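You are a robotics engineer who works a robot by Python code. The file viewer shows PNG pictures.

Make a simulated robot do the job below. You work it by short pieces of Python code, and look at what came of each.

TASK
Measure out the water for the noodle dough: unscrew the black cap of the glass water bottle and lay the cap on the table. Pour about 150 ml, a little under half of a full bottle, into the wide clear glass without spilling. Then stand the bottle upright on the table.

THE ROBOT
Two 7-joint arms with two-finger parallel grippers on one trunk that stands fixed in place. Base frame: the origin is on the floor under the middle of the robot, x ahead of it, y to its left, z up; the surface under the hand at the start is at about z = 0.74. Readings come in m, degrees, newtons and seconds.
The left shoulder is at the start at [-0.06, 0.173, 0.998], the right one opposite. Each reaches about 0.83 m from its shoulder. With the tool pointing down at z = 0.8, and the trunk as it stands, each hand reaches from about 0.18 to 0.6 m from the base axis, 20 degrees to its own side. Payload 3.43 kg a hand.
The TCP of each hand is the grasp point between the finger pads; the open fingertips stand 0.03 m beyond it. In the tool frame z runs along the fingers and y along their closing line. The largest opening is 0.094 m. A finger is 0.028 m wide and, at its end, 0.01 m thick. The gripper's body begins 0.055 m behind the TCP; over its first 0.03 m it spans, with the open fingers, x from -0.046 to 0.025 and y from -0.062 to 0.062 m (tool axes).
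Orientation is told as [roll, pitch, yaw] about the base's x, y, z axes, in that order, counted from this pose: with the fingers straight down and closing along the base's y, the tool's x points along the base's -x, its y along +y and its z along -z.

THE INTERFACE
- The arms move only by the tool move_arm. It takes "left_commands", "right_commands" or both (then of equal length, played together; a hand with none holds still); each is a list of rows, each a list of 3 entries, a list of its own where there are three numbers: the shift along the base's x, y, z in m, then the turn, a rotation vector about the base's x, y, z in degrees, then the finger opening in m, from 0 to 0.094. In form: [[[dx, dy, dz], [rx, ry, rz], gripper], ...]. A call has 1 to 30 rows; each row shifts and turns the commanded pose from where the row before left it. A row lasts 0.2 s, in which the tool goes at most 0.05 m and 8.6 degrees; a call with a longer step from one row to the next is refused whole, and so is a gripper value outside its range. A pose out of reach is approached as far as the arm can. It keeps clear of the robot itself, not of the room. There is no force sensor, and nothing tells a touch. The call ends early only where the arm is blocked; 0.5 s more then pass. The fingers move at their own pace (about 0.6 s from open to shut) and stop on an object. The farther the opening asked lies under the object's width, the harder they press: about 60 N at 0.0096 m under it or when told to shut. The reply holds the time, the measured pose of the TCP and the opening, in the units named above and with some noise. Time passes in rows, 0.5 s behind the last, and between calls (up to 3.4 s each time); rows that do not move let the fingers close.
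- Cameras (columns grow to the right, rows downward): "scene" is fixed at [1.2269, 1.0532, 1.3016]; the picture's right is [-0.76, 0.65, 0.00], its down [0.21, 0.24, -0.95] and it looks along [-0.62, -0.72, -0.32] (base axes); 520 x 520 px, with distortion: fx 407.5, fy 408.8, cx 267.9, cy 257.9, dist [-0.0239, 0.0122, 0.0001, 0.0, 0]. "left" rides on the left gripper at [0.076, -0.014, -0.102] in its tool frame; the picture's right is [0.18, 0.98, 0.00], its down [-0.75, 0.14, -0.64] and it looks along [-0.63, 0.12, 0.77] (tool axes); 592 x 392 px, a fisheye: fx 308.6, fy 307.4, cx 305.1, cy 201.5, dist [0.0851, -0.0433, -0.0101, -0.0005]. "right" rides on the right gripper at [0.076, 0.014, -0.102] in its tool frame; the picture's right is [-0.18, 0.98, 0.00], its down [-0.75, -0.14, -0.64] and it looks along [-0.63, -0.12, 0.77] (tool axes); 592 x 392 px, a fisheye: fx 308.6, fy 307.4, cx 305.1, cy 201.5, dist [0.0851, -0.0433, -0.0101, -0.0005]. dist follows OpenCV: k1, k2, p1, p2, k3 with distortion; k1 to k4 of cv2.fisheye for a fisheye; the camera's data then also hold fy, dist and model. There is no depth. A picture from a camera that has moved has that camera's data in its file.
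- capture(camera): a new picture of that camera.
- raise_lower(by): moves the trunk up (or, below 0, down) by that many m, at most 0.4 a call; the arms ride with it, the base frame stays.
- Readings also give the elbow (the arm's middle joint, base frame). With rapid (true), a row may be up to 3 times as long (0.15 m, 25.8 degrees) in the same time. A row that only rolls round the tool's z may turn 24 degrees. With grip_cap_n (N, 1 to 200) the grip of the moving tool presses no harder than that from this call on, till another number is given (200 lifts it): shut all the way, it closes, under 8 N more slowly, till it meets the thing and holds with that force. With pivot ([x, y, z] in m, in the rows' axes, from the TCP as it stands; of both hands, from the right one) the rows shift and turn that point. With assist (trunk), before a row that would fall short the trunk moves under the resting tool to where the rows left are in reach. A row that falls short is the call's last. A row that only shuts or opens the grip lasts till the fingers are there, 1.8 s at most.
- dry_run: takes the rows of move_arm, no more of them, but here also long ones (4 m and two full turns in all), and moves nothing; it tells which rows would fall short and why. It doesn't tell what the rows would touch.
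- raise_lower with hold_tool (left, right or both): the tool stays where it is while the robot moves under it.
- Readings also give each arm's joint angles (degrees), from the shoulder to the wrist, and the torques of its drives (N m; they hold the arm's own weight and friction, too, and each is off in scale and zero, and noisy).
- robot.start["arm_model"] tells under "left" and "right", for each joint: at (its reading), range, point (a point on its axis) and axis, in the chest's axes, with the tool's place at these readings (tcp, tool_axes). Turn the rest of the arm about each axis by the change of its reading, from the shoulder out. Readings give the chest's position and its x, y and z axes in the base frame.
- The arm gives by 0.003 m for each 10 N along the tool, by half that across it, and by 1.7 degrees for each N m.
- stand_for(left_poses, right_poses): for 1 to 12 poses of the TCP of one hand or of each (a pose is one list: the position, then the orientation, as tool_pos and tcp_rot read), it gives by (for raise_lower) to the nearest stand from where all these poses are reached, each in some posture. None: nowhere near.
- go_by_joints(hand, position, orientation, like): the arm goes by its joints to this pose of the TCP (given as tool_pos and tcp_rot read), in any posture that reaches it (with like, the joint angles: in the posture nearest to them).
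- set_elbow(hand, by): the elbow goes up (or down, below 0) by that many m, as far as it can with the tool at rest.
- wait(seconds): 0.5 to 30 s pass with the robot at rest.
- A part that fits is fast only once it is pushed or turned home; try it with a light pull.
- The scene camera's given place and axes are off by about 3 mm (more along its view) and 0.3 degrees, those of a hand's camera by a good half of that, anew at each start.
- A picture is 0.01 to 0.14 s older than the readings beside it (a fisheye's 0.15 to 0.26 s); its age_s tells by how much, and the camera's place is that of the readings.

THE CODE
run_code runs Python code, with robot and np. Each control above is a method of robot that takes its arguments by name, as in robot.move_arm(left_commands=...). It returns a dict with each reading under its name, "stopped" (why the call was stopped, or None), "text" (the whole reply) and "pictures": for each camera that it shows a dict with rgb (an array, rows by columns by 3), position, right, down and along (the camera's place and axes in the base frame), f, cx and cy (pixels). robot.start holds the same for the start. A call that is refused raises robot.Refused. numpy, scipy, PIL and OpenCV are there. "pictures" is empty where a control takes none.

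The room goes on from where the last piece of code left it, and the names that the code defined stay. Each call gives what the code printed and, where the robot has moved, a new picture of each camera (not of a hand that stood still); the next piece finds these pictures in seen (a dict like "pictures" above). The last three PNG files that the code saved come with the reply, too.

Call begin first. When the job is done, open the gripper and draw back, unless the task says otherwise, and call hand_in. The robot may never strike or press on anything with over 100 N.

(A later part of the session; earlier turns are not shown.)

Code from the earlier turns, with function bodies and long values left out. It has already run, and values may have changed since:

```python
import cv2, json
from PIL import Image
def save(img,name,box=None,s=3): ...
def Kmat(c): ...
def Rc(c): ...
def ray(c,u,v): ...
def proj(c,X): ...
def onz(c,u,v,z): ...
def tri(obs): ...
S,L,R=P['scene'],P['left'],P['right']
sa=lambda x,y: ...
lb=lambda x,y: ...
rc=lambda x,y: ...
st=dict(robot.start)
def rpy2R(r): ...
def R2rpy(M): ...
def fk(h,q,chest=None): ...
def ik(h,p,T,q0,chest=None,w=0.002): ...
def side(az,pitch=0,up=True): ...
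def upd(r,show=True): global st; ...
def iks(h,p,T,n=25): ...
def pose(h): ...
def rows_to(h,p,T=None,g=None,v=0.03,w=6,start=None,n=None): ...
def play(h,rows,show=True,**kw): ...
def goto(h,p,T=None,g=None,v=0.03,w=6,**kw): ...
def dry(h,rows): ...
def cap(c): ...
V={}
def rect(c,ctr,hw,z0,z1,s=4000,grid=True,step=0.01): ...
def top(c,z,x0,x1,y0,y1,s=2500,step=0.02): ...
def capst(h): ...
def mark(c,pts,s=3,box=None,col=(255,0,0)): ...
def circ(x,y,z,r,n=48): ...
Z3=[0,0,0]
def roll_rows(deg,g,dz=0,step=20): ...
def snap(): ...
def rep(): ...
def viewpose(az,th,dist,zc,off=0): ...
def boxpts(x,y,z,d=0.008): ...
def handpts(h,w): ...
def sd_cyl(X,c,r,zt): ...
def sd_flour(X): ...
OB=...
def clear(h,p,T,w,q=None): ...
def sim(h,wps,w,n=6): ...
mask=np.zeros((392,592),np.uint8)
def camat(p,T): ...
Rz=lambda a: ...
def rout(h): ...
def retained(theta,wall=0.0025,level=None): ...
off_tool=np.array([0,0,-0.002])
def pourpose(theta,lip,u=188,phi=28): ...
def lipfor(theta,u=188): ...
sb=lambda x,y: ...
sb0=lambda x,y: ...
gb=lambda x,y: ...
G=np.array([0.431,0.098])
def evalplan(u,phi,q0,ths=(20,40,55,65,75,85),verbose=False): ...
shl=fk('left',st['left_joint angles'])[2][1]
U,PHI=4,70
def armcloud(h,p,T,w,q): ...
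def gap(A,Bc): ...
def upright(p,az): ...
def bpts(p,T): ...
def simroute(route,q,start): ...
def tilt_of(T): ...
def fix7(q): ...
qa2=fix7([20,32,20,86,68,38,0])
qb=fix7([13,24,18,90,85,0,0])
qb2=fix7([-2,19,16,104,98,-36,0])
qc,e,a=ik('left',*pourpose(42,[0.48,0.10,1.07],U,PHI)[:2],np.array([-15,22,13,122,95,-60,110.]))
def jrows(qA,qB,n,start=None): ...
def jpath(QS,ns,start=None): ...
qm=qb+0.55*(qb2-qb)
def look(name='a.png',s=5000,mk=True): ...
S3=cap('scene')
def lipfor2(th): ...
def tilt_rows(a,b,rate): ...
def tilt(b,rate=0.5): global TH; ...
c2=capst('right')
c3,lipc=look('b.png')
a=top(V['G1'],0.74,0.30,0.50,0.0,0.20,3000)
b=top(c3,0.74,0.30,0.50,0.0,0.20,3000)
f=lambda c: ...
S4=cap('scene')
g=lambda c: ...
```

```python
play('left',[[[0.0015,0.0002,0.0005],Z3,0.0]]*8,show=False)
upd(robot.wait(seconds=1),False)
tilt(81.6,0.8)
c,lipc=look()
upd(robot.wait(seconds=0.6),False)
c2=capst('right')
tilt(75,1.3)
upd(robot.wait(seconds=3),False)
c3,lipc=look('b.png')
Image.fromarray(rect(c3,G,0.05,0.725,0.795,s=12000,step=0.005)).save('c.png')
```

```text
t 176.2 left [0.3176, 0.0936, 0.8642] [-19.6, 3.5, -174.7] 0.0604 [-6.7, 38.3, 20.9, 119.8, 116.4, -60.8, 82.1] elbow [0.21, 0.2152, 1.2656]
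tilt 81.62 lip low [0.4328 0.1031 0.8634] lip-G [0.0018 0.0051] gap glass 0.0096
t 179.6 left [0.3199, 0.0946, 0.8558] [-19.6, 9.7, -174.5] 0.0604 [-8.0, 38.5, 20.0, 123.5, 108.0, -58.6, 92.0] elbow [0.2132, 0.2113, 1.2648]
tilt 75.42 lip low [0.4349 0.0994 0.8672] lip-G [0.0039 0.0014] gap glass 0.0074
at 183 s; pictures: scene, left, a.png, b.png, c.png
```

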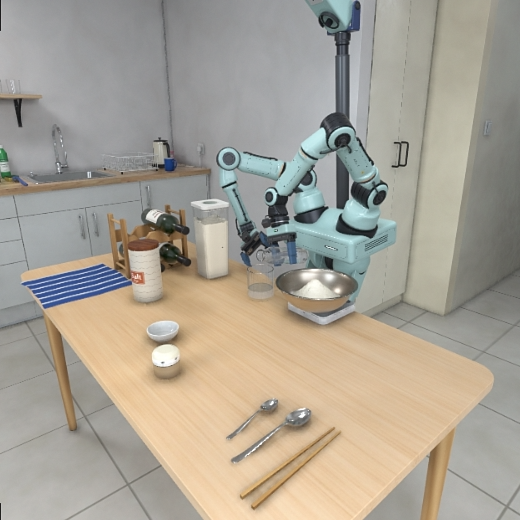

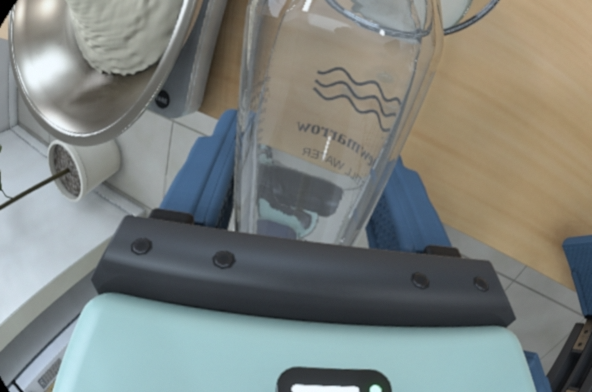

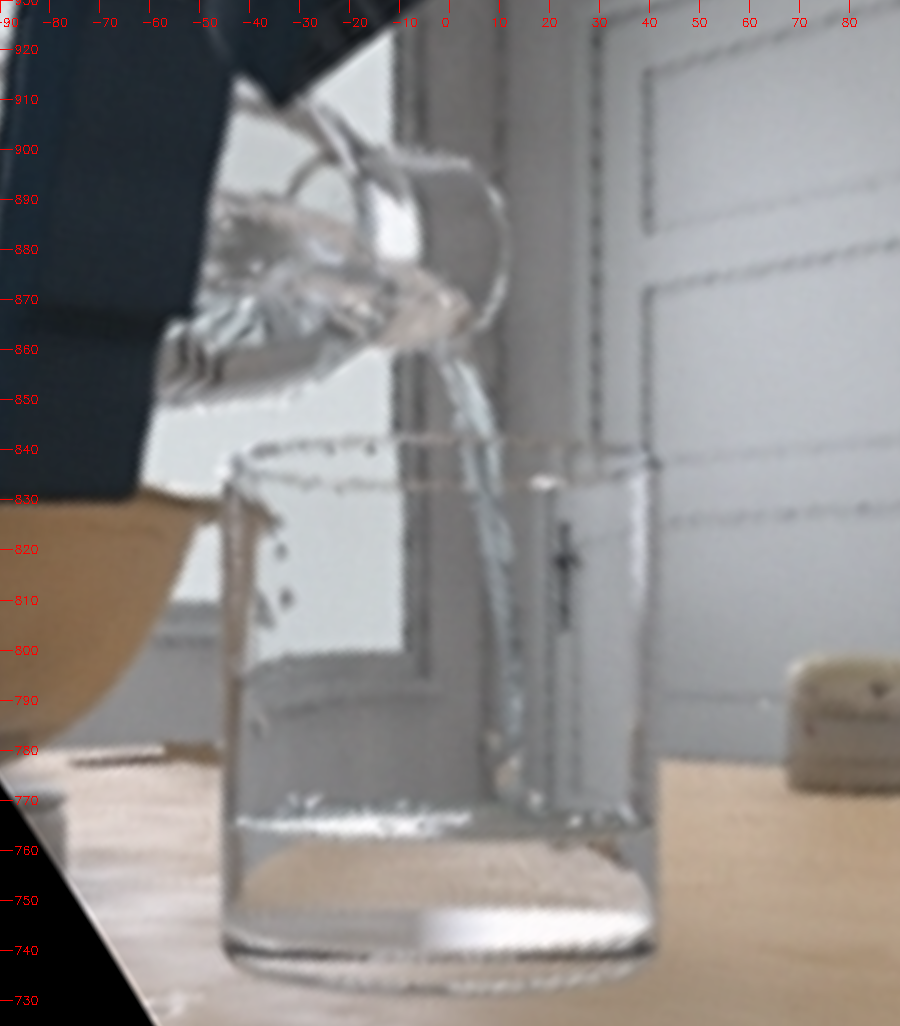

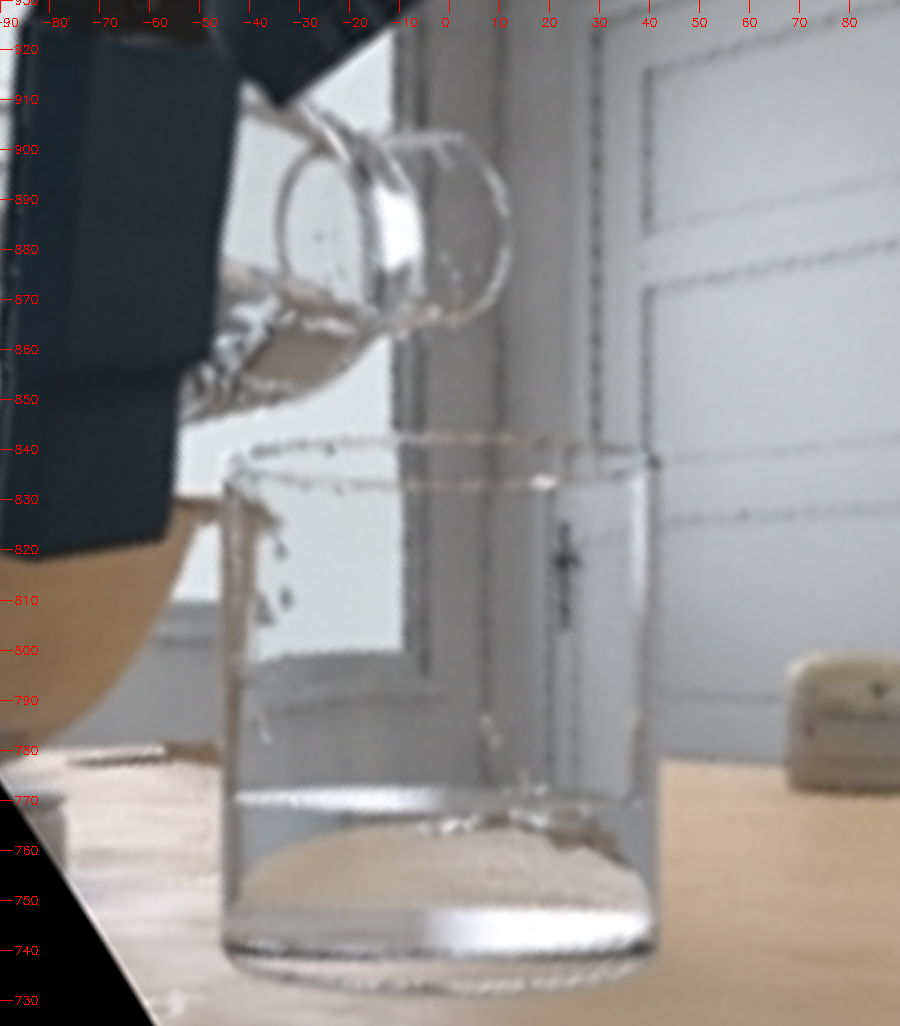

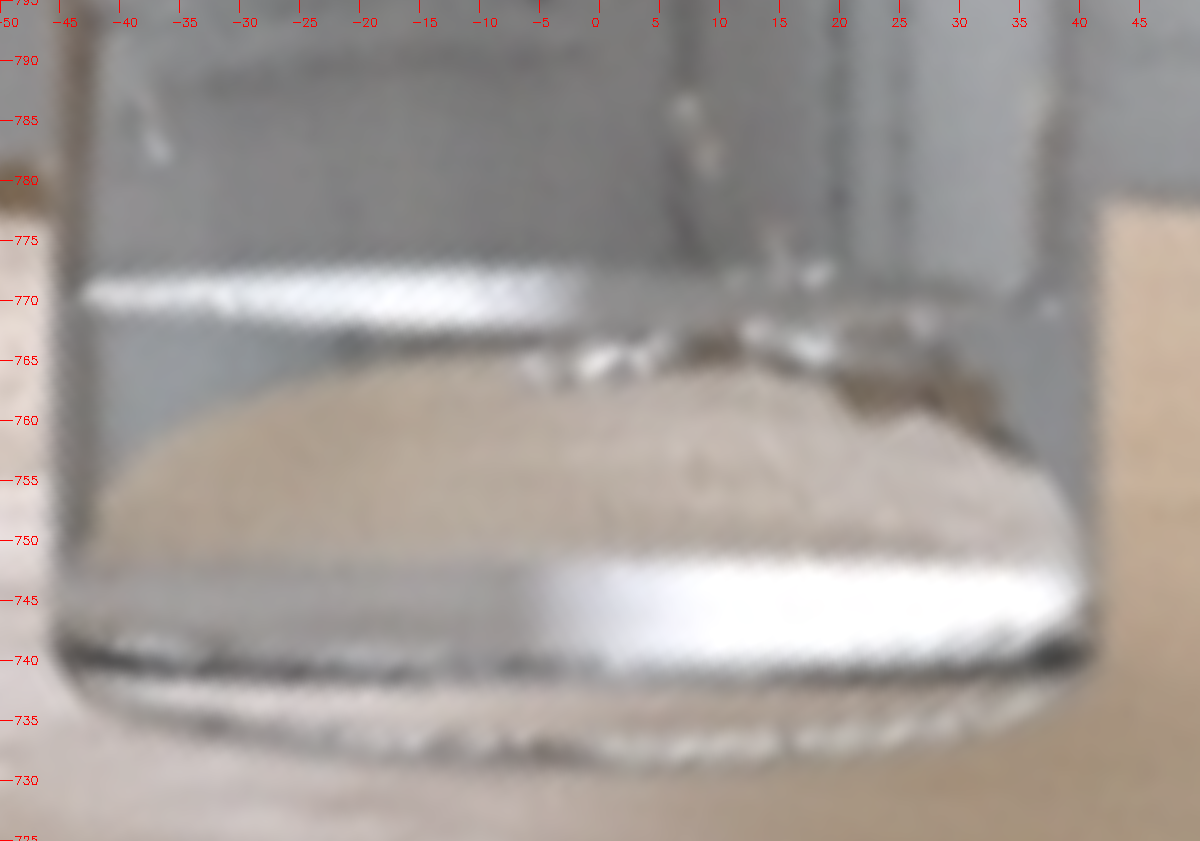

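```python
tilt(82.3,0.9)
c=capst('right'); print(tilt_of(pose('left')[1]))
upd(robot.wait(seconds=0.6),False)
c2=capst('right')
tilt(75,1.5)
upd(robot.wait(seconds=3),False)
c3,lipc=look('b.png')
Image.fromarray(np.hstack([rect(k,G,0.07,0.725,0.92,s=4000) for k in (c,c2)])).save('a.png')
Image.fromarray(rect(c3,G,0.05,0.725,0.795,s=12000,step=0.005)).save('c.png')
```

```text
t 184.9 left [0.3173, 0.0944, 0.8651] [-19.8, 2.8, -174.6] 0.0604 [-5.6, 38.4, 22.3, 119.5, 116.7, -61.8, 81.4] elbow [0.2114, 0.2166, 1.2597]
82.32174342612805
t 187.2 left [0.3199, 0.0935, 0.8572] [-19.4, 10.0, -174.4] 0.0604 [-8.2, 38.3, 19.7, 123.8, 107.7, -58.2, 92.2] elbow [0.2114, 0.2118, 1.2635]
tilt 75.11 lip low [0.4345 0.1034 0.8697] lip-G [0.0035 0.0054] gap glass 0.0096
at 190 s; pictures: scene, b.png, a.png, c.png
```

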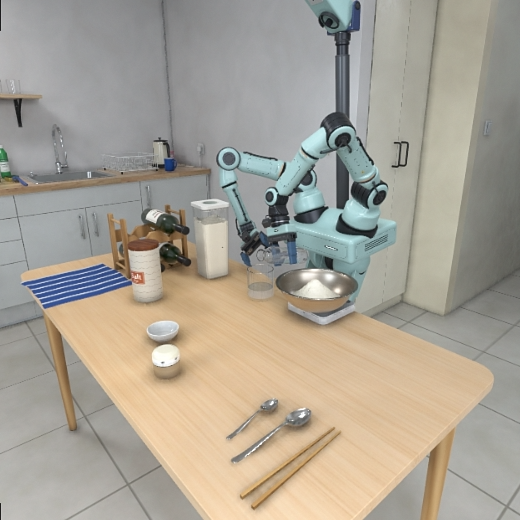

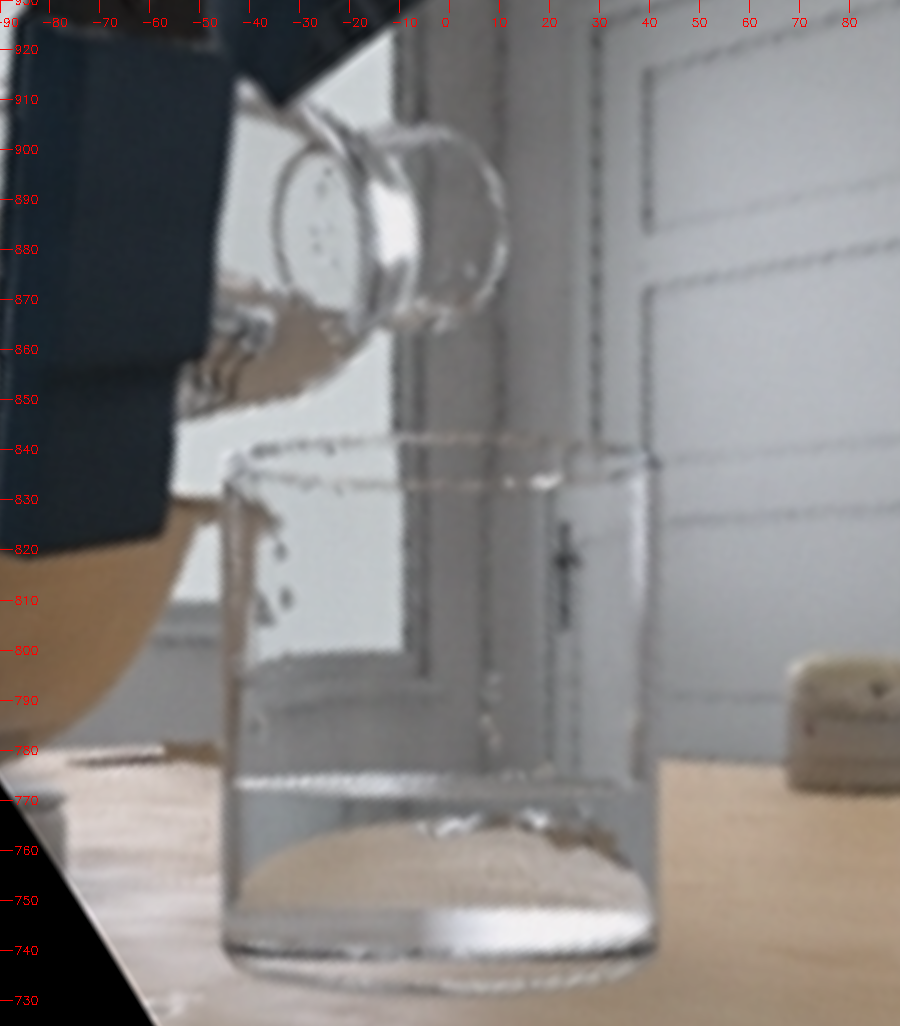

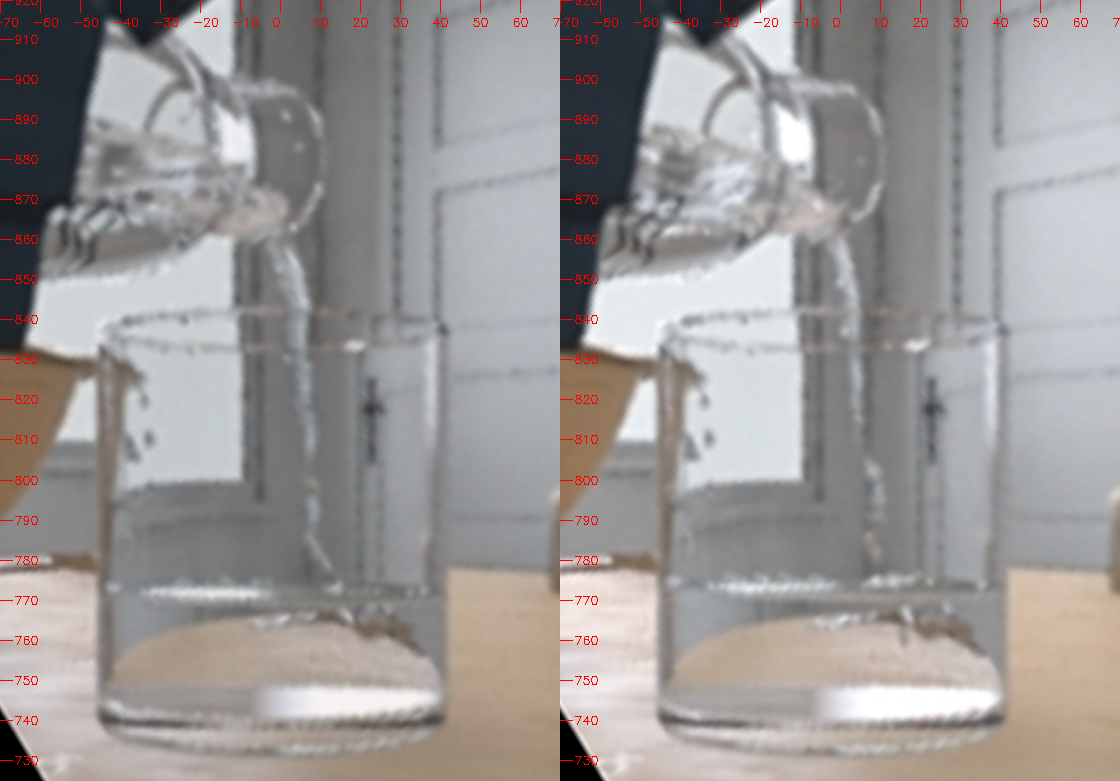

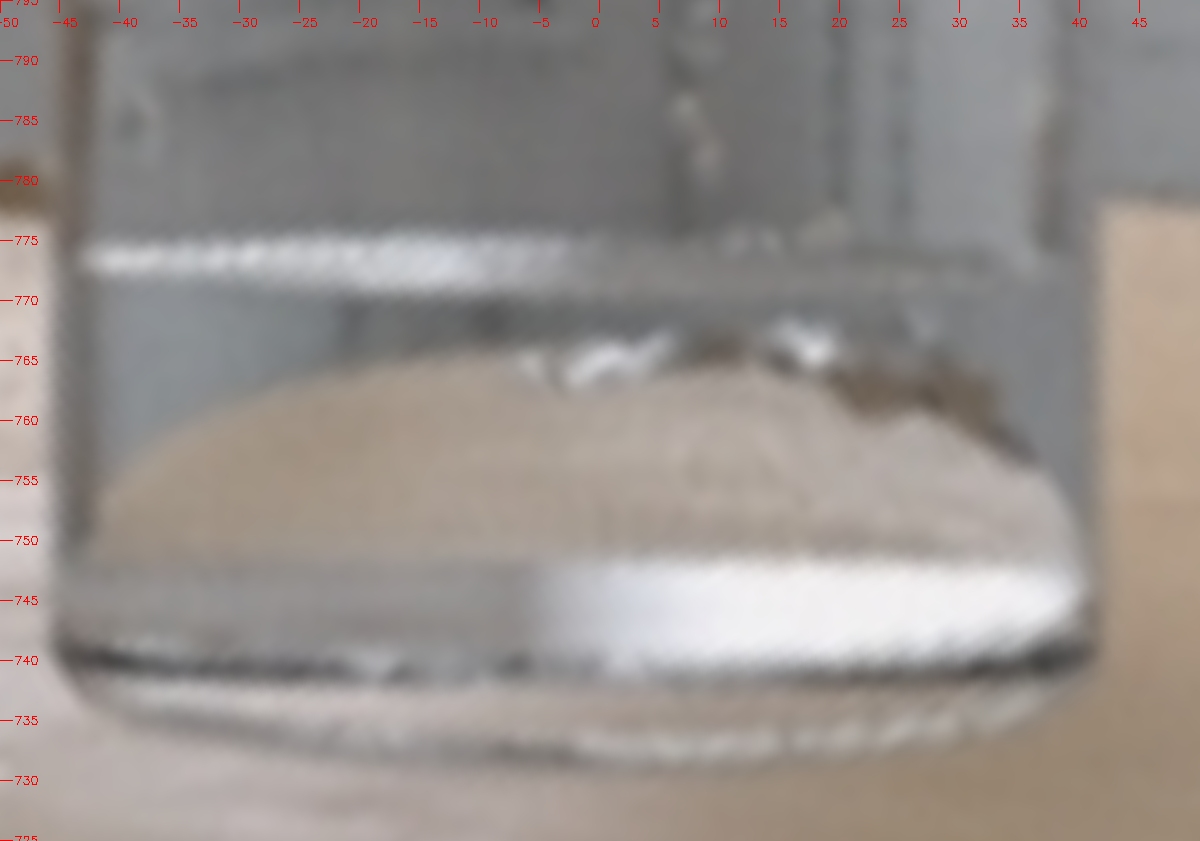

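```python
pl,Tl=pose('left')
r=goto('left',*pourpose(66,lipfor2(66)+[0.006,0,0.03],U,PHI)[:2],v=0.004,w=1.5)
r=goto('left',*pourpose(54,lipfor(56,U)+[0.005,0,0.06],U,PHI)[:2],v=0.006,w=1.5)
r=goto('left',*fk('left',qc)[:2],v=0.012,w=2)
OB['smallbowl']=lambda X:sd_cyl(X,(0.81,0.14),0.05,0.785)
cands=[]
for x in np.arange(0.34,0.70,0.02):
  for y in np.arange(-0.16,0.64,0.02):
    for az in range(-110,31,10):
        p,T=upright([x,y,0.838],az); wr=p-0.205*T[:,2]; d=np.linalg.norm(wr-shl)
        if d>0.60 or d<0.3: continue
        X0=np.array([[x,y,0.80]]); mb=min(OB[k](X0)[0] for k in OB if k!='table')-0.03
        if mb<0.04: continue
        mw=min(OB[k](wr[None])[0] for k in OB if k!='table')-0.048
        if mw<0.035: continue
        cl=clear('left',p,T,0.094); m=min(v for k,v in cl.items())
        if m>0.032: cands.append((np.hypot(x-0.562,y+0.155),x,y,az,m))
cands.sort(); print(len(cands))
n=0
for dd,x,y,az,m in cands[:120]:
    p,T=upright([x,y,0.838],az); q,e,a=ik('left',p,T,np.array([5,70,15,80,100,55,10.])); cl=clear('left',p,T,0.094,q); mm=min(cl.values())
    if e<0.002 and mm>0.03 and q[4]<150:
        print(round(x,2),round(y,2),az,q.round(),cl); n+=1
        if n>20: break
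```

```text
t 192.3 left [0.3128, 0.0906, 0.8685] [-19.4, 18.6, -174.5] 0.0604 [-12.4, 35.8, 18.4, 129.8, 99.2, -58.2, 105.4] elbow [0.2017, 0.2042, 1.2792]
t 194.9 left [0.3172, 0.0898, 0.8922] [-19.1, 31.3, -174.1] 0.0604 [-17.2, 33.2, 17.2, 136.0, 88.4, -62.2, 121.5] elbow [0.184, 0.1926, 1.2937]
t 198.7 left [0.3918, 0.0968, 0.9979] [-18.5, 43.2, -173.8] 0.0604 [-17.8, 22.8, 17.2, 126.0, 89.7, -64.4, 108.4] elbow [0.1412, 0.2167, 1.325]
419
0.36 -0.04 -50 [  8.  63.   7. 130. 132.  77. -32.] {'flour': 0.049, 'glass': 0.036, 'bowl': 0.057, 'salt': 0.266, 'table': 0.057, 'smallbowl': 0.368}
0.36 -0.04 -40 [  5.  66.   8. 133. 145.  87. -37.] {'flour': 0.04, 'glass': 0.044, 'bowl': 0.084, 'salt': 0.274, 'table': 0.057, 'smallbowl': 0.367}
0.34 -0.06 -60 [  9.  63.   7. 128. 122.  70. -29.] {'flour': 0.062, 'glass': 0.052, 'bowl': 0.052, 'salt': 0.272, 'table': 0.057, 'smallbowl': 0.397}
0.34 -0.06 -50 [  5.  66.   8. 132. 136.  80. -36.] {'flour': 0.059, 'glass': 0.064, 'bowl': 0.079, 'salt': 0.277, 'table': 0.057, 'smallbowl': 0.394}
0.34 -0.06 -40 [  2.  69.  10. 135. 148.  90. -40.] {'flour': 0.049, 'glass': 0.072, 'bowl': 0.103, 'salt': 0.285, 'table': 0.057, 'smallbowl': 0.393}
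0.34 -0.04 -60 [ 12.  61.   7. 129. 119.  70. -28.] {'flour': 0.075, 'glass': 0.042, 'bowl': 0.039, 'salt': 0.278, 'table': 0.057, 'smallbowl': 0.389}
0.34 -0.04 -50 [  8.  64.   7. 133. 132.  79. -35.] {'flour': 0.066, 'glass': 0.051, 'bowl': 0.067, 'salt': 0.284, 'table': 0.057, 'smallbowl': 0.386}
0.34 -0.04 -40 [  5.  68.   8. 136. 144.  90. -40.] {'flour': 0.056, 'glass': 0.057, 'bowl': 0.092, 'salt': 0.293, 'table': 0.057, 'smallbowl': 0.386}
0.34 -0.02 -50 [ 11.  63.   6. 134. 128.  79. -34.] {'flour': 0.077, 'glass': 0.039, 'bowl': 0.056, 'salt': 0.293, 'table': 0.057, 'smallbowl': 0.379}
0.56 0.46 -30 [44. 69. -2. 47. 90. 71. 46.] {'flour': 0.513, 'glass': 0.273, 'bowl': 0.041, 'salt': 0.512, 'table': 0.057, 'smallbowl': 0.311}
0.58 0.46 -20 [43. 66.  2. 56. 99. 61. 36.] {'flour': 0.511, 'glass': 0.284, 'bowl': 0.034, 'salt': 0.504, 'table': 0.057, 'smallbowl': 0.289}
0.6 0.46 -20 [41. 69.  2. 48. 97. 59. 41.] {'flour': 0.499, 'glass': 0.291, 'bowl': 0.044, 'salt': 0.5, 'table': 0.057, 'smallbowl': 0.276}
0.56 0.48 -20 [45. 65.  1. 57. 98. 63. 37.] {'flour': 0.523, 'glass': 0.296, 'bowl': 0.044, 'salt': 0.528, 'table': 0.057, 'smallbowl': 0.317}
0.58 0.48 -20 [44. 68.  1. 49. 96. 62. 41.] {'flour': 0.512, 'glass': 0.303, 'bowl': 0.052, 'salt': 0.524, 'table': 0.057, 'smallbowl': 0.304}
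0.58 0.48 -10 [ 44.  63.   5.  63. 110.  55.  26.] {'flour': 0.519, 'glass': 0.296, 'bowl': 0.035, 'salt': 0.523, 'table': 0.057, 'smallbowl': 0.298}
0.54 0.48 -30 [46. 69. -3. 47. 89. 73. 46.] {'flour': 0.525, 'glass': 0.285, 'bowl': 0.048, 'salt': 0.537, 'table': 0.057, 'smallbowl': 0.339}
0.54 0.48 -20 [46. 62.  0. 63. 99. 65. 33.] {'flour': 0.533, 'glass': 0.289, 'bowl': 0.037, 'salt': 0.534, 'table': 0.057, 'smallbowl': 0.331}
0.6 0.48 -10 [ 43.  66.   5.  57. 108.  52.  30.] {'flour': 0.509, 'glass': 0.3, 'bowl': 0.04, 'salt': 0.519, 'table': 0.057, 'smallbowl': 0.287}
0.52 0.48 -30 [47. 65. -3. 54. 90. 75. 42.] {'flour': 0.535, 'glass': 0.279, 'bowl': 0.038, 'salt': 0.544, 'table': 0.057, 'smallbowl': 0.354}
0.62 0.48 -10 [ 41.  70.   6.  48. 105.  50.  35.] {'flour': 0.496, 'glass': 0.298, 'bowl': 0.037, 'salt': 0.516, 'table': 0.057, 'smallbowl': 0.275}
0.56 0.5 -20 [46. 68. -0. 50. 96. 64. 42.] {'flour': 0.525, 'glass': 0.315, 'bowl': 0.063, 'salt': 0.548, 'table': 0.057, 'smallbowl': 0.332}
at 199 s; pictures: scene, left
```

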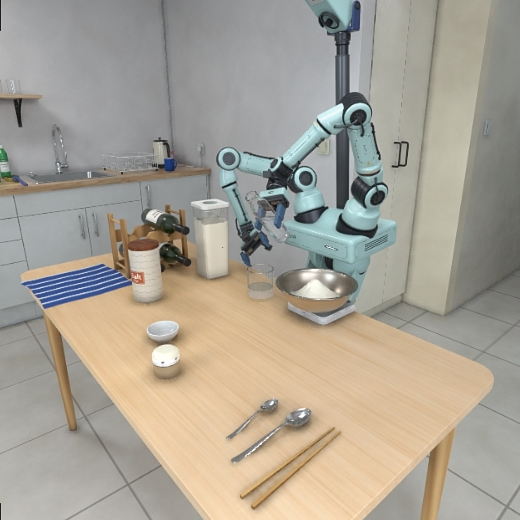

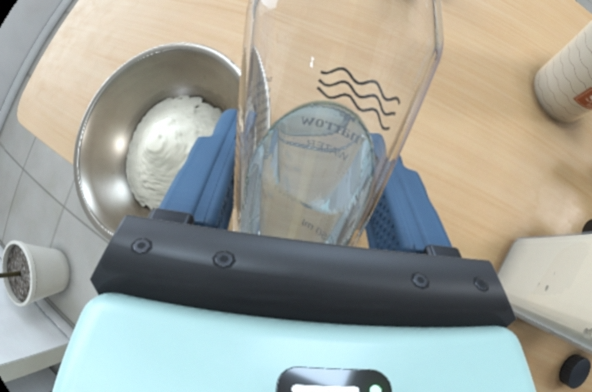

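```python
print([onz(S,*p,0.74).round(3) for p in [(270,405),(228,437),(298,417),(233,460),(335,430),(241,497)]])
rows=jpath([np.array(st['left_joint angles']),qb2,qm],[20,6]); r=play('left',rows)
rows=jpath([np.array(st['left_joint angles']),qb,qa2],[8,16]); r=play('left',rows)
r=goto('left',*upright([0.57,0.16,1.06],-50),v=0.012,w=2)
upd(robot.wait(seconds=3),False)
V['L10']=c=capst('left'); pl,Tl=pose('left'); print(tilt_of(Tl))
Image.fromarray(rect(c,pl+Tl@off_tool,0.045,pl[2]-0.07,pl[2]+0.08,s=6000)).save('a.png'); print(pl,c['position'])
```

```text
[array([0.766, 0.526, 0.74 ]), array([0.885, 0.543, 0.74 ]), array([0.747, 0.59 , 0.74 ]), array([0.91 , 0.593, 0.74 ]), array([0.719, 0.662, 0.74 ]), array([0.944, 0.661, 0.74 ])]
t 204.5 left [0.5759, 0.1675, 1.0874] [3.9, 54.7, -179.0] 0.0604 [3.7, 21.3, 15.2, 97.1, 94.4, -19.1, 69.1] elbow [0.1419, 0.2731, 1.3072]
t 209.6 left [0.5843, 0.1266, 1.0871] [-2.5, 75.2, 127.1] 0.0604 [27.2, 34.3, 31.0, 85.0, 59.9, 34.0, 66.1] elbow [0.178, 0.3317, 1.2411]
t 211.4 left [0.5692, 0.1591, 1.0594] [-2.0, 85.3, 128.0] 0.0604 [40.1, 39.9, 39.6, 90.1, 72.1, 39.2, 45.9] elbow [0.1737, 0.3755, 1.206]
0.3098791310026392
[0.5693 0.1589 1.0595] [0.5182 0.2407 1.1437]
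at 214 s; pictures: scene, left, a.png
```

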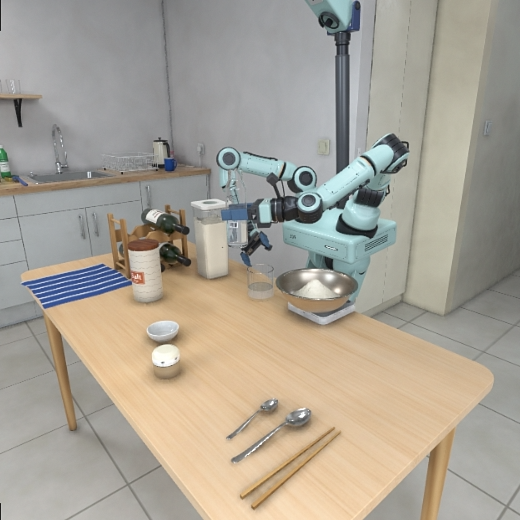

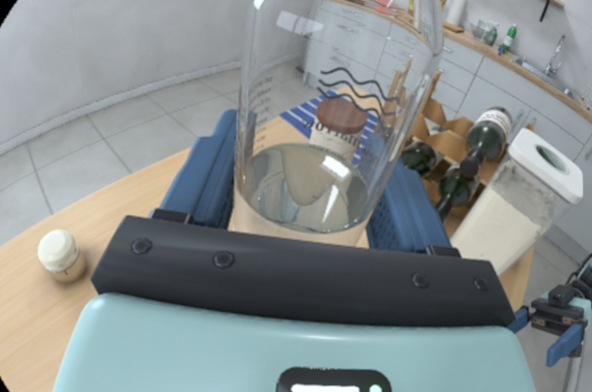

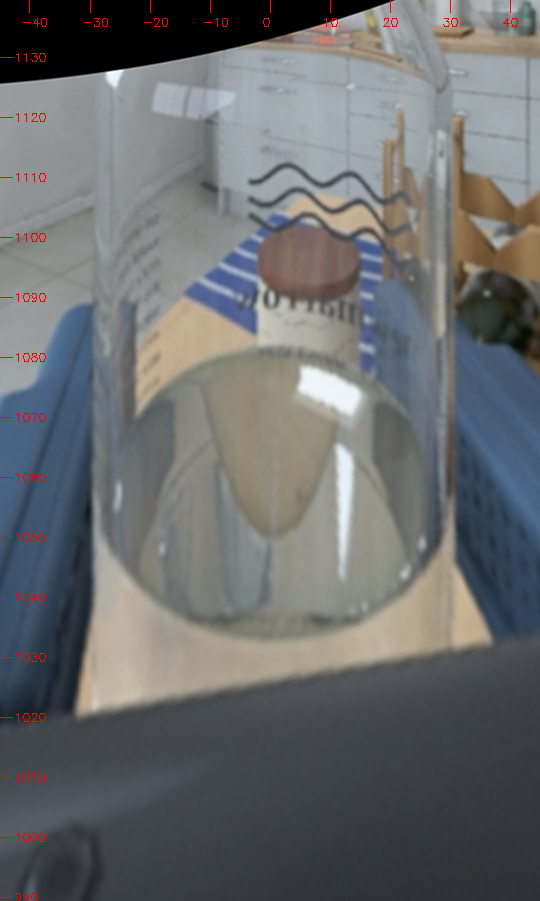

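```python
RcL=Tl.T@Rc(c); camL=Tl.T@(c['position']-pl)
def ascam(rgbc):
    d=dict(c); d['rgb']=rgbc['rgb']; return d
ims=[rect(ascam(V[k]),pl+Tl@off_tool,0.04,pl[2]-0.04,pl[2]+0.08,s=7000,step=0.005) for k in ['L8','L10']]
Image.fromarray(np.hstack(ims)).save('a.png')
print(np.linalg.norm((pl+Tl@off_tool-c['position'])[:2]))
cr=capst('right'); V['G5']=cr
Image.fromarray(rect(cr,G,0.05,0.725,0.85,s=9000,step=0.005)).save('b.png')
```

```text
0.0944765866181647
at 214 s; pictures: a.png, b.png
```

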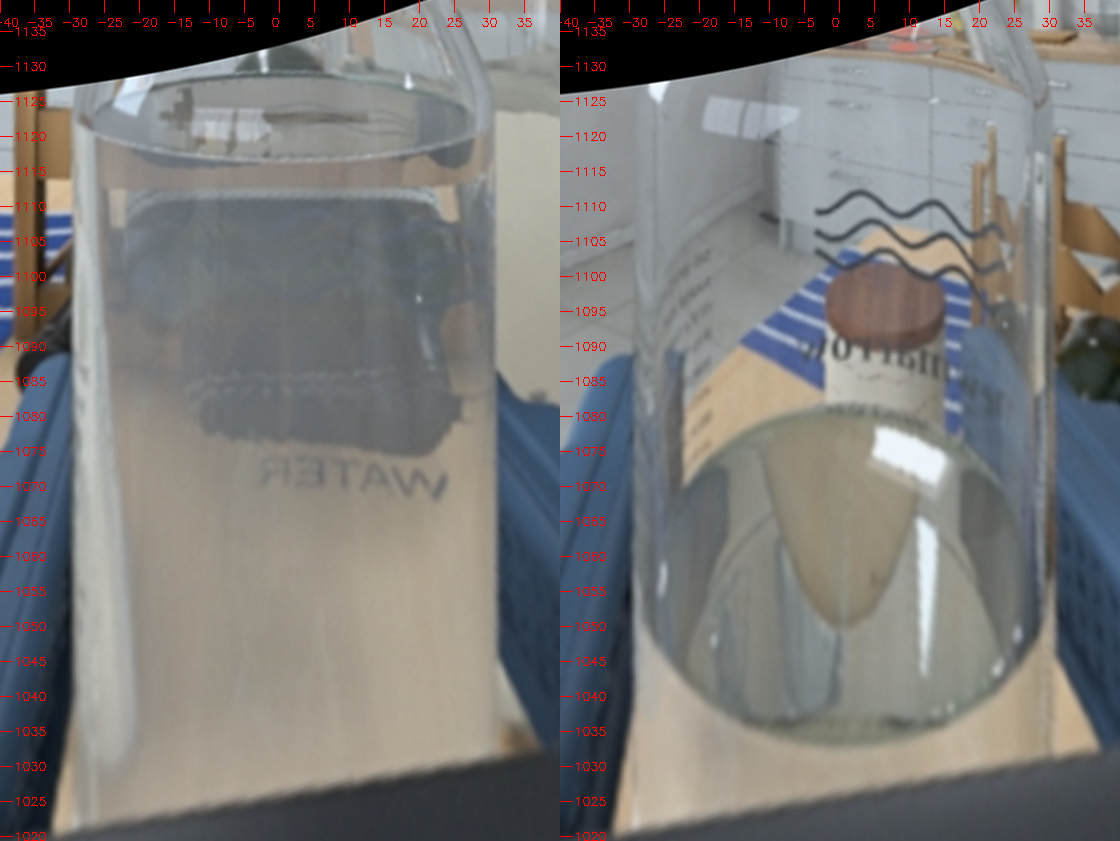

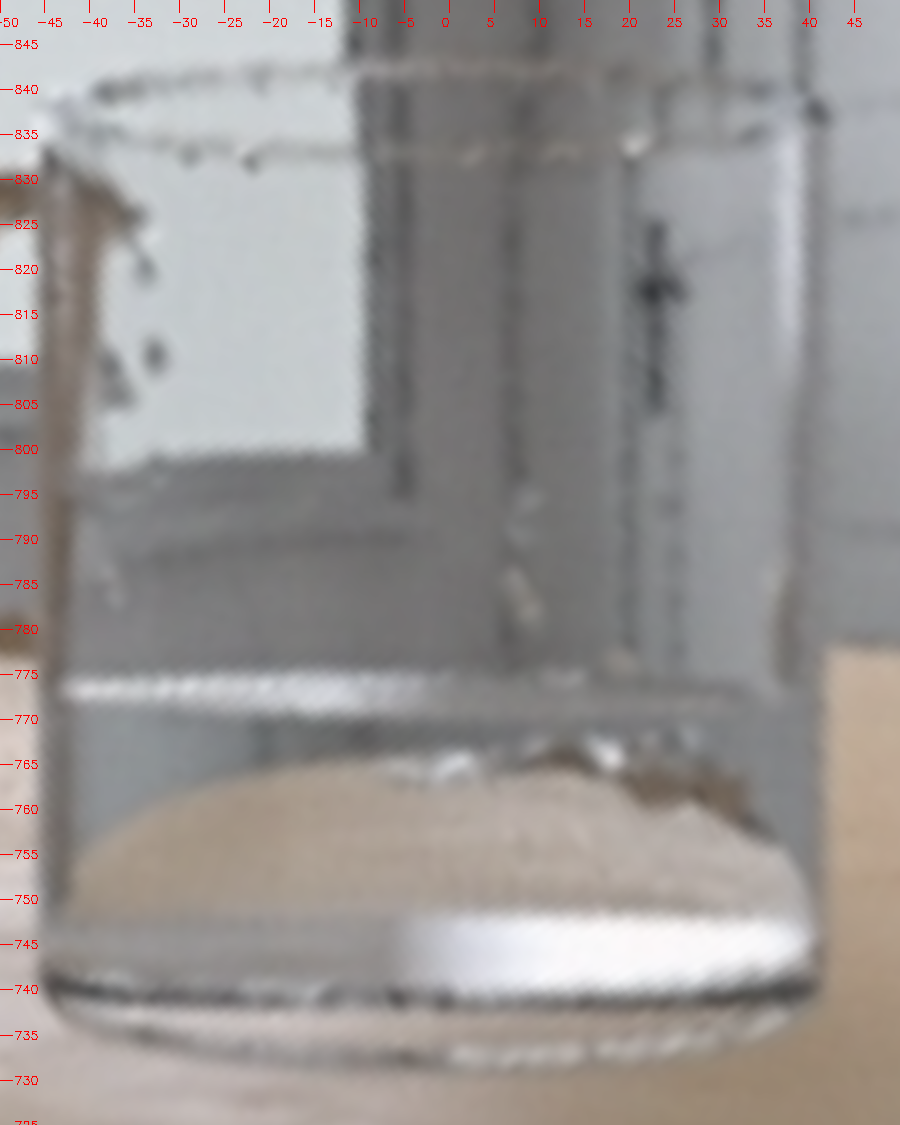

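```python
pr,Tr=pose('right'); pn=pr+np.array([0.075,0.095,-0.003])
sim('right',[(pr+[0.01,0.04,0],Tr),(pn,Tr)],0.094)
```

```text
[ 0.303 -0.053  0.824] [ 20.  55.  -5. 134. -76. -72.  24.] 0.0 {'flour': 0.04, 'glass': 0.126, 'bowl': 0.186, 'salt': 0.319, 'table': 0.023, 'smallbowl': 0.442}
[0.368 0.002 0.821] [ 12.  59.   1. 124. -67. -66.  30.] 0.0 {'flour': 0.001, 'glass': 0.044, 'bowl': 0.116, 'salt': 0.269, 'table': 0.02, 'smallbowl': 0.361}
at 214 s; pictures: none, as the robot has not moved
```

```python
c=capst('right'); best=None
tg=np.vstack([circ(*G,0.74,0.043,12),circ(*G,0.79,0.043,12)])
for dx in np.arange(0.02,0.08,0.01):
  for dy in np.arange(0.06,0.15,0.01):
    for a in (-16,-12,-8,-4,0):
        p=pr+[dx,dy,0]; T=Rz(a)@Tr; k=camat(p,T); uv=proj(k,tg).round().astype(int)
        if uv.min()<0 or uv[:,0].max()>591 or not mask[uv[:,1],uv[:,0]].all(): continue
        cl=clear('right',p,T,0.094)
        if min(cl['flour'],cl['glass'],cl['bowl'])<0.035: continue
        d=np.linalg.norm(k['position'][:2]-G)
        if best is None or d<best[0]: best=(d,p,T,cl,a)
print(best[0],best[1],best[3],best[4])
sim('right',[(pr+[0.005,0.04,0],Tr),(best[1],best[2])],0.094)
```

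```text
0.2288021456455902 [0.3531 0.0266 0.8237] {'flour': 0.04, 'glass': 0.037, 'bowl': 0.091, 'salt': 0.299, 'table': 0.023, 'smallbowl': 0.371} -8
[ 0.298 -0.053  0.824] [ 20.  56.  -5. 135. -76. -72.  23.] 0.0 {'flour': 0.043, 'glass': 0.128, 'bowl': 0.188, 'salt': 0.321, 'table': 0.023, 'smallbowl': 0.446}
[0.353 0.027 0.824] [ 11.  62.   6. 131. -51. -71.  17.] 0.0 {'flour': 0.033, 'glass': 0.037, 'bowl': 0.091, 'salt': 0.299, 'table': 0.023, 'smallbowl': 0.371}
at 214 s; pictures: none, as the robot has not moved
```

```python
pback=(pr.copy(),Tr.copy())
r=goto('right',pr+[0.005,0.04,0.003],Tr,v=0.012,w=3)
r=goto('right',best[1]+[-0.003,-0.003,0.003],best[2],v=0.012,w=3)
upd(robot.wait(seconds=1),False)
cs=[capst('right') for i in range(4)]; cr=dict(cs[0]); cr['rgb']=np.mean([k['rgb'] for k in cs],0).astype(np.uint8); V['G6']=cr
print(cr['position'],np.linalg.norm(cr['position'][:2]-G))
Image.fromarray(rect(cr,G,0.055,0.72,0.85,s=10000,step=0.005)).save('b.png')
```

```text
t 215.9 right [0.2967, -0.0557, 0.8241] [77.6, -41.2, -21.7] 0.094 [20.3, 55.2, -4.8, 135.1, -76.5, -72.2, 22.9] elbow [0.246, -0.3213, 1.1384]
t 218.7 right [0.3524, 0.0225, 0.8289] [77.6, -41.5, -29.5] 0.094 [10.6, 60.6, 5.7, 131.2, -51.3, -71.2, 17.7] elbow [0.2697, -0.2654, 1.1273]
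[ 0.2332 -0.0198  0.8059] 0.230220937362352
at 220 s; pictures: scene, right, b.png
```

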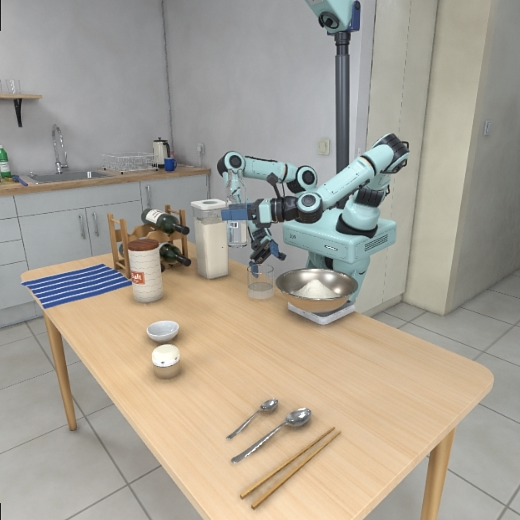

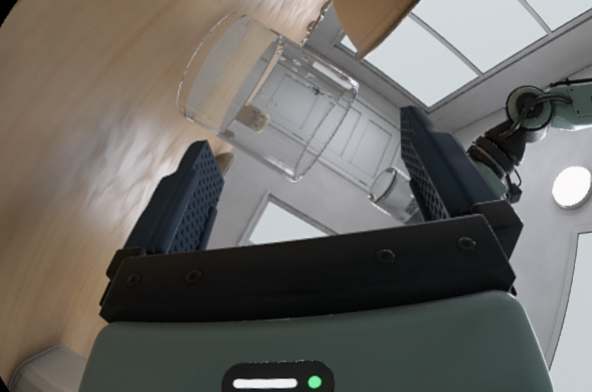

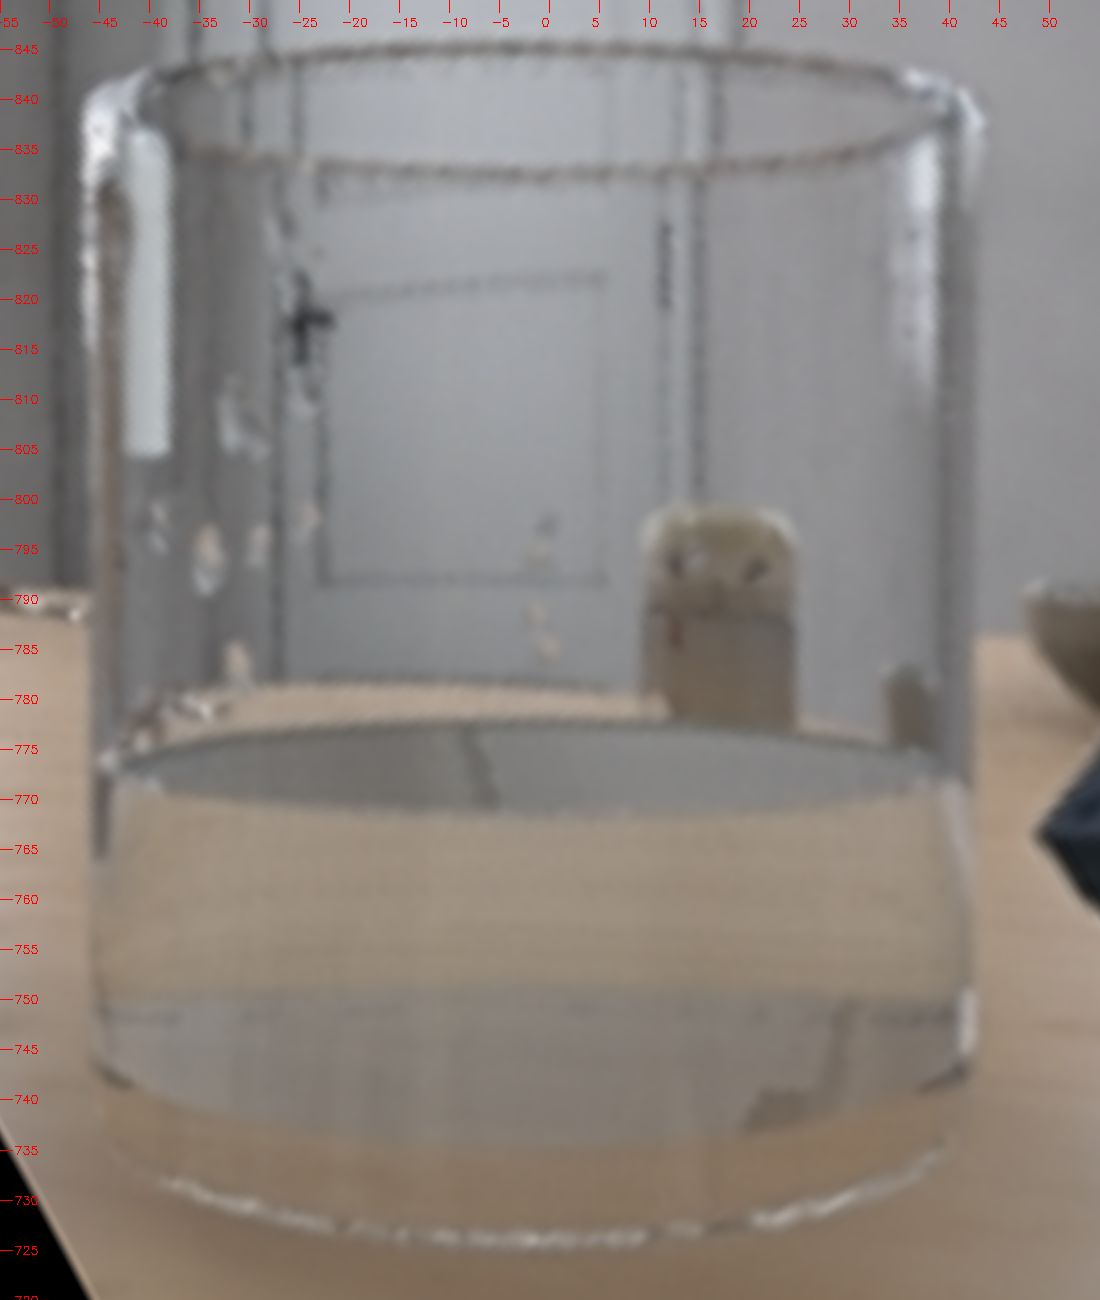

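```python
r=goto('right',pback[0]+[0.005,0.04,0.003],pback[1],v=0.012,w=3)
r=goto('right',*pback,v=0.012,w=3)
r=goto('left',*fk('left',qa2)[:2],v=0.012,w=2)
q=np.array(st['left_joint angles'])
rows=jpath([q,qb,qm],[16,8]); dry('left',rows); r=play('left',rows)
assert st['left_joint angles'][5]<-10
r=play('left',jpath([np.array(st['left_joint angles']),qb2,qc],[8,20]))
c=capst('right'); Image.fromarray(rect(c,G,0.065,0.72,0.90,s=5000)).save('a.png')
```

```text
t 222.2 right [0.2957, -0.0518, 0.8272] [77.3, -41.2, -21.7] 0.094 [20.1, 55.0, -4.2, 135.9, -75.4, -71.8, 22.2] elbow [0.2448, -0.3204, 1.1427]
t 223.6 right [0.2922, -0.0918, 0.8234] [78.0, -41.3, -22.0] 0.094 [24.4, 53.5, -7.9, 133.6, -83.8, -73.4, 26.0] elbow [0.2329, -0.3429, 1.1434]
t 226.0 left [0.5821, 0.1258, 1.0874] [-2.1, 75.3, 127.7] 0.0604 [27.3, 34.0, 31.1, 85.7, 60.4, 33.8, 65.7] elbow [0.1793, 0.3303, 1.2416]
every row is in reach
t 231.1 left [0.5756, 0.1689, 1.0896] [3.6, 54.7, -179.4] 0.0604 [-48.4, 30.0, -55.3, 96.9, 63.1, 8.5, 119.8] elbow [0.1367, 0.159, 1.334]
Traceback (most recent call last):
  File "code61", line 7, in <module>
    assert st['left_joint angles'][5]<-10
           ^^^^^^^^^^^^^^^^^^^^^^^^^^^^^^
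AssertionError
at 231 s; pictures: scene, right, left
```

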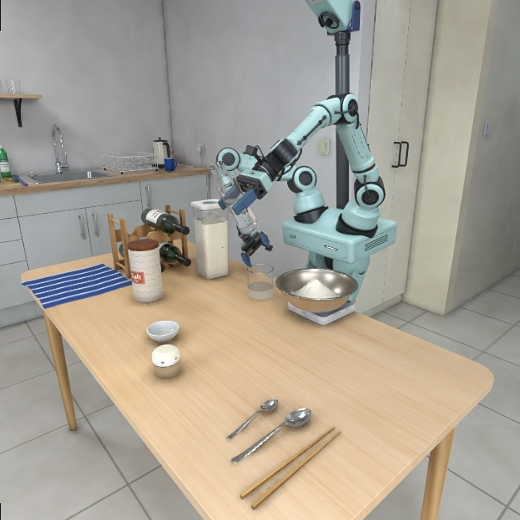

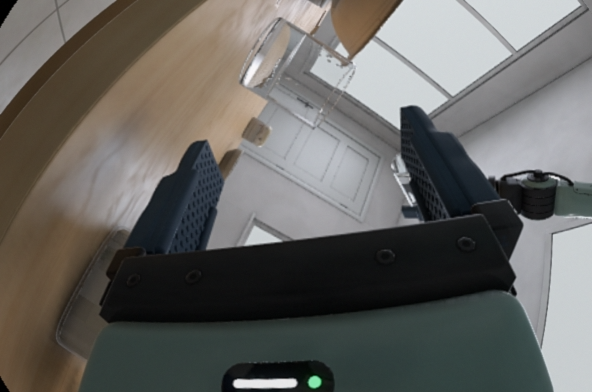

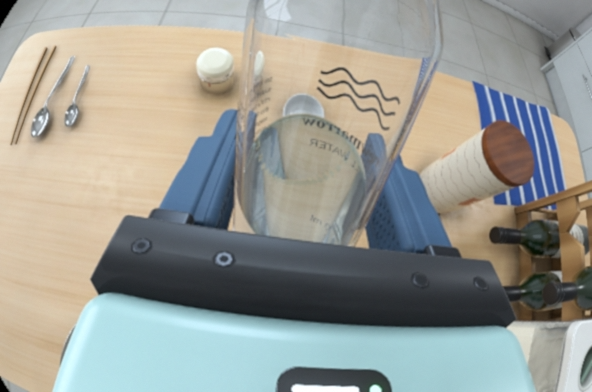

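```python
q=np.array(st['left_joint angles'])
for q6 in [8.5,0,-10,-20,-30]:
    k=q.copy(); k[5]=q6; p,T,pts=fk('left',k); print(q6,p.round(3),round(tilt_of(T)),round(min(OB[o](bpts(p,T)).min() for o in OB),3))
k=q.copy(); k[5]=-22
rows=jpath([q,k],[12]); dry('left',rows); r=play('left',rows)
```

```text
8.5 [0.578 0.169 1.09 ] 30 0.174
0 [0.586 0.196 1.103] 26 0.184
-10 [0.59  0.226 1.12 ] 21 0.199
-20 [0.589 0.255 1.141] 17 0.219
-30 [0.583 0.282 1.163] 14 0.236
every row is in reach
t 233.9 left [0.5871, 0.2577, 1.1444] [-29.2, 69.5, 173.7] 0.0604 [-50.1, 31.3, -57.9, 96.9, 62.9, -20.9, 121.6] elbow [0.1374, 0.1474, 1.3297]
at 234 s; pictures: scene, left
```

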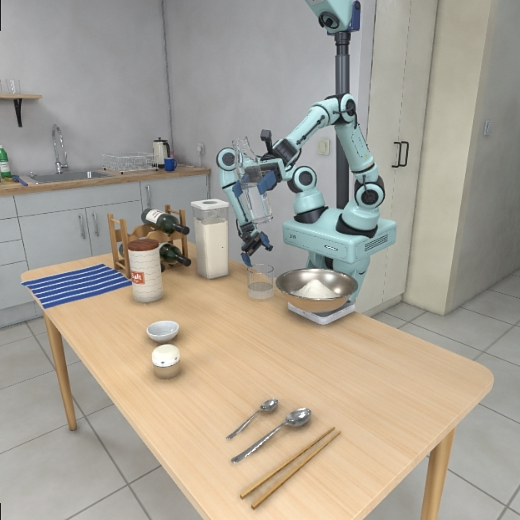

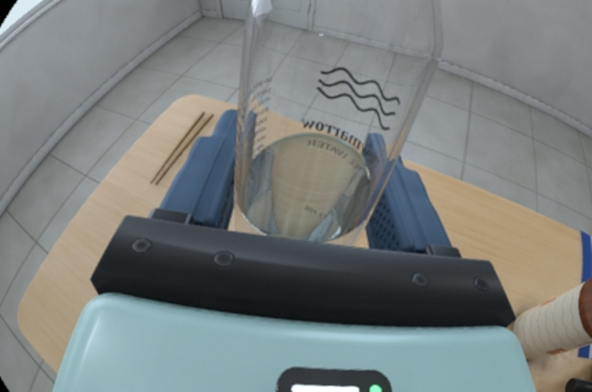

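```python
q=np.array(st['left_joint angles']); pc,Tc,_=fk('left',qc)
k,e,a=ik('left',pc,Tc,np.array([-40,23,-15,126,95,-50,105.])); print(k.round())
for s in np.linspace(0,1,6):
    kk=q+s*(k-q); p,T,pts=fk('left',kk); print(p.round(3),round(tilt_of(T)),round(min(OB[o](bpts(p,T)).min() for o in OB),3))
rows=jpath([q,k],[28]); dry('left',rows); r=play('left',rows)
c=capst('right'); Image.fromarray(rect(c,G,0.065,0.72,0.90,s=5000)).save('a.png')
RC=armcloud('right',*pose('right'),0.094,np.array(st['right_joint angles']))
simroute([pourpose(56,lipfor(56,U)+[0.005,0,0.06],U,PHI)[:2],pourpose(68,lipfor2(68)+[0.012,0.002,0.02],U,PHI)[:2],pourpose(75,lipfor2(75)+[0.016,0.002,0.006],U,PHI)[:2],pourpose(83.2,lipfor2(83.2)+[0.016,0.002,0.006],U,PHI)[:2]],np.array(st['left_joint angles']),pose('left'))
```

```text
[-44.  23. -13. 126.  95. -54. 108.]
[0.588 0.259 1.145] 16 0.222
[0.567 0.222 1.103] 19 0.176
[0.535 0.185 1.066] 24 0.137
[0.495 0.149 1.036] 30 0.101
[0.447 0.119 1.013] 36 0.08
[0.394 0.097 0.997] 42 0.079
every row is in reach
t 240.0 left [0.3948, 0.0976, 0.9972] [-18.0, 43.2, -174.0] 0.0604 [-71.1, 29.5, -46.3, 125.9, 102.5, -38.3, 105.0] elbow [0.0786, 0.1142, 1.3522]
[0.314 0.09  0.896] [-68.  38. -40. 136. 107. -30. 111.] 0.0 {'flour': 0.132, 'glass': 0.052, 'bowl': 0.062, 'table': 0.111, 'smallbowl': 0.387, 'b_glass': 0.062, 'b_bowl': 0.081, 'b_table': 0.084, 'R': 0.059}
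[0.319 0.092 0.863] [-53.  40. -30. 128. 121. -32.  90.] 0.0 {'flour': 0.135, 'glass': 0.044, 'bowl': 0.037, 'table': 0.077, 'smallbowl': 0.414, 'b_glass': 0.022, 'b_bowl': 0.061, 'b_table': 0.071, 'R': 0.051}
[0.319 0.092 0.856] [-46.  40. -24. 124. 130. -37.  78.] 0.0 {'flour': 0.123, 'glass': 0.046, 'bowl': 0.034, 'table': 0.07, 'smallbowl': 0.395, 'b_glass': 0.008, 'b_bowl': 0.055, 'b_table': 0.072, 'R': 0.051}
[0.317 0.092 0.867] [-39.  38. -17. 119. 139. -45.  64.] 0.0 {'flour': 0.116, 'glass': 0.051, 'bowl': 0.035, 'table': 0.073, 'smallbowl': 0.384, 'b_glass': 0.009, 'b_bowl': 0.055, 'b_table': 0.079, 'R': 0.052}
at 240 s; pictures: scene, left, a.png
```

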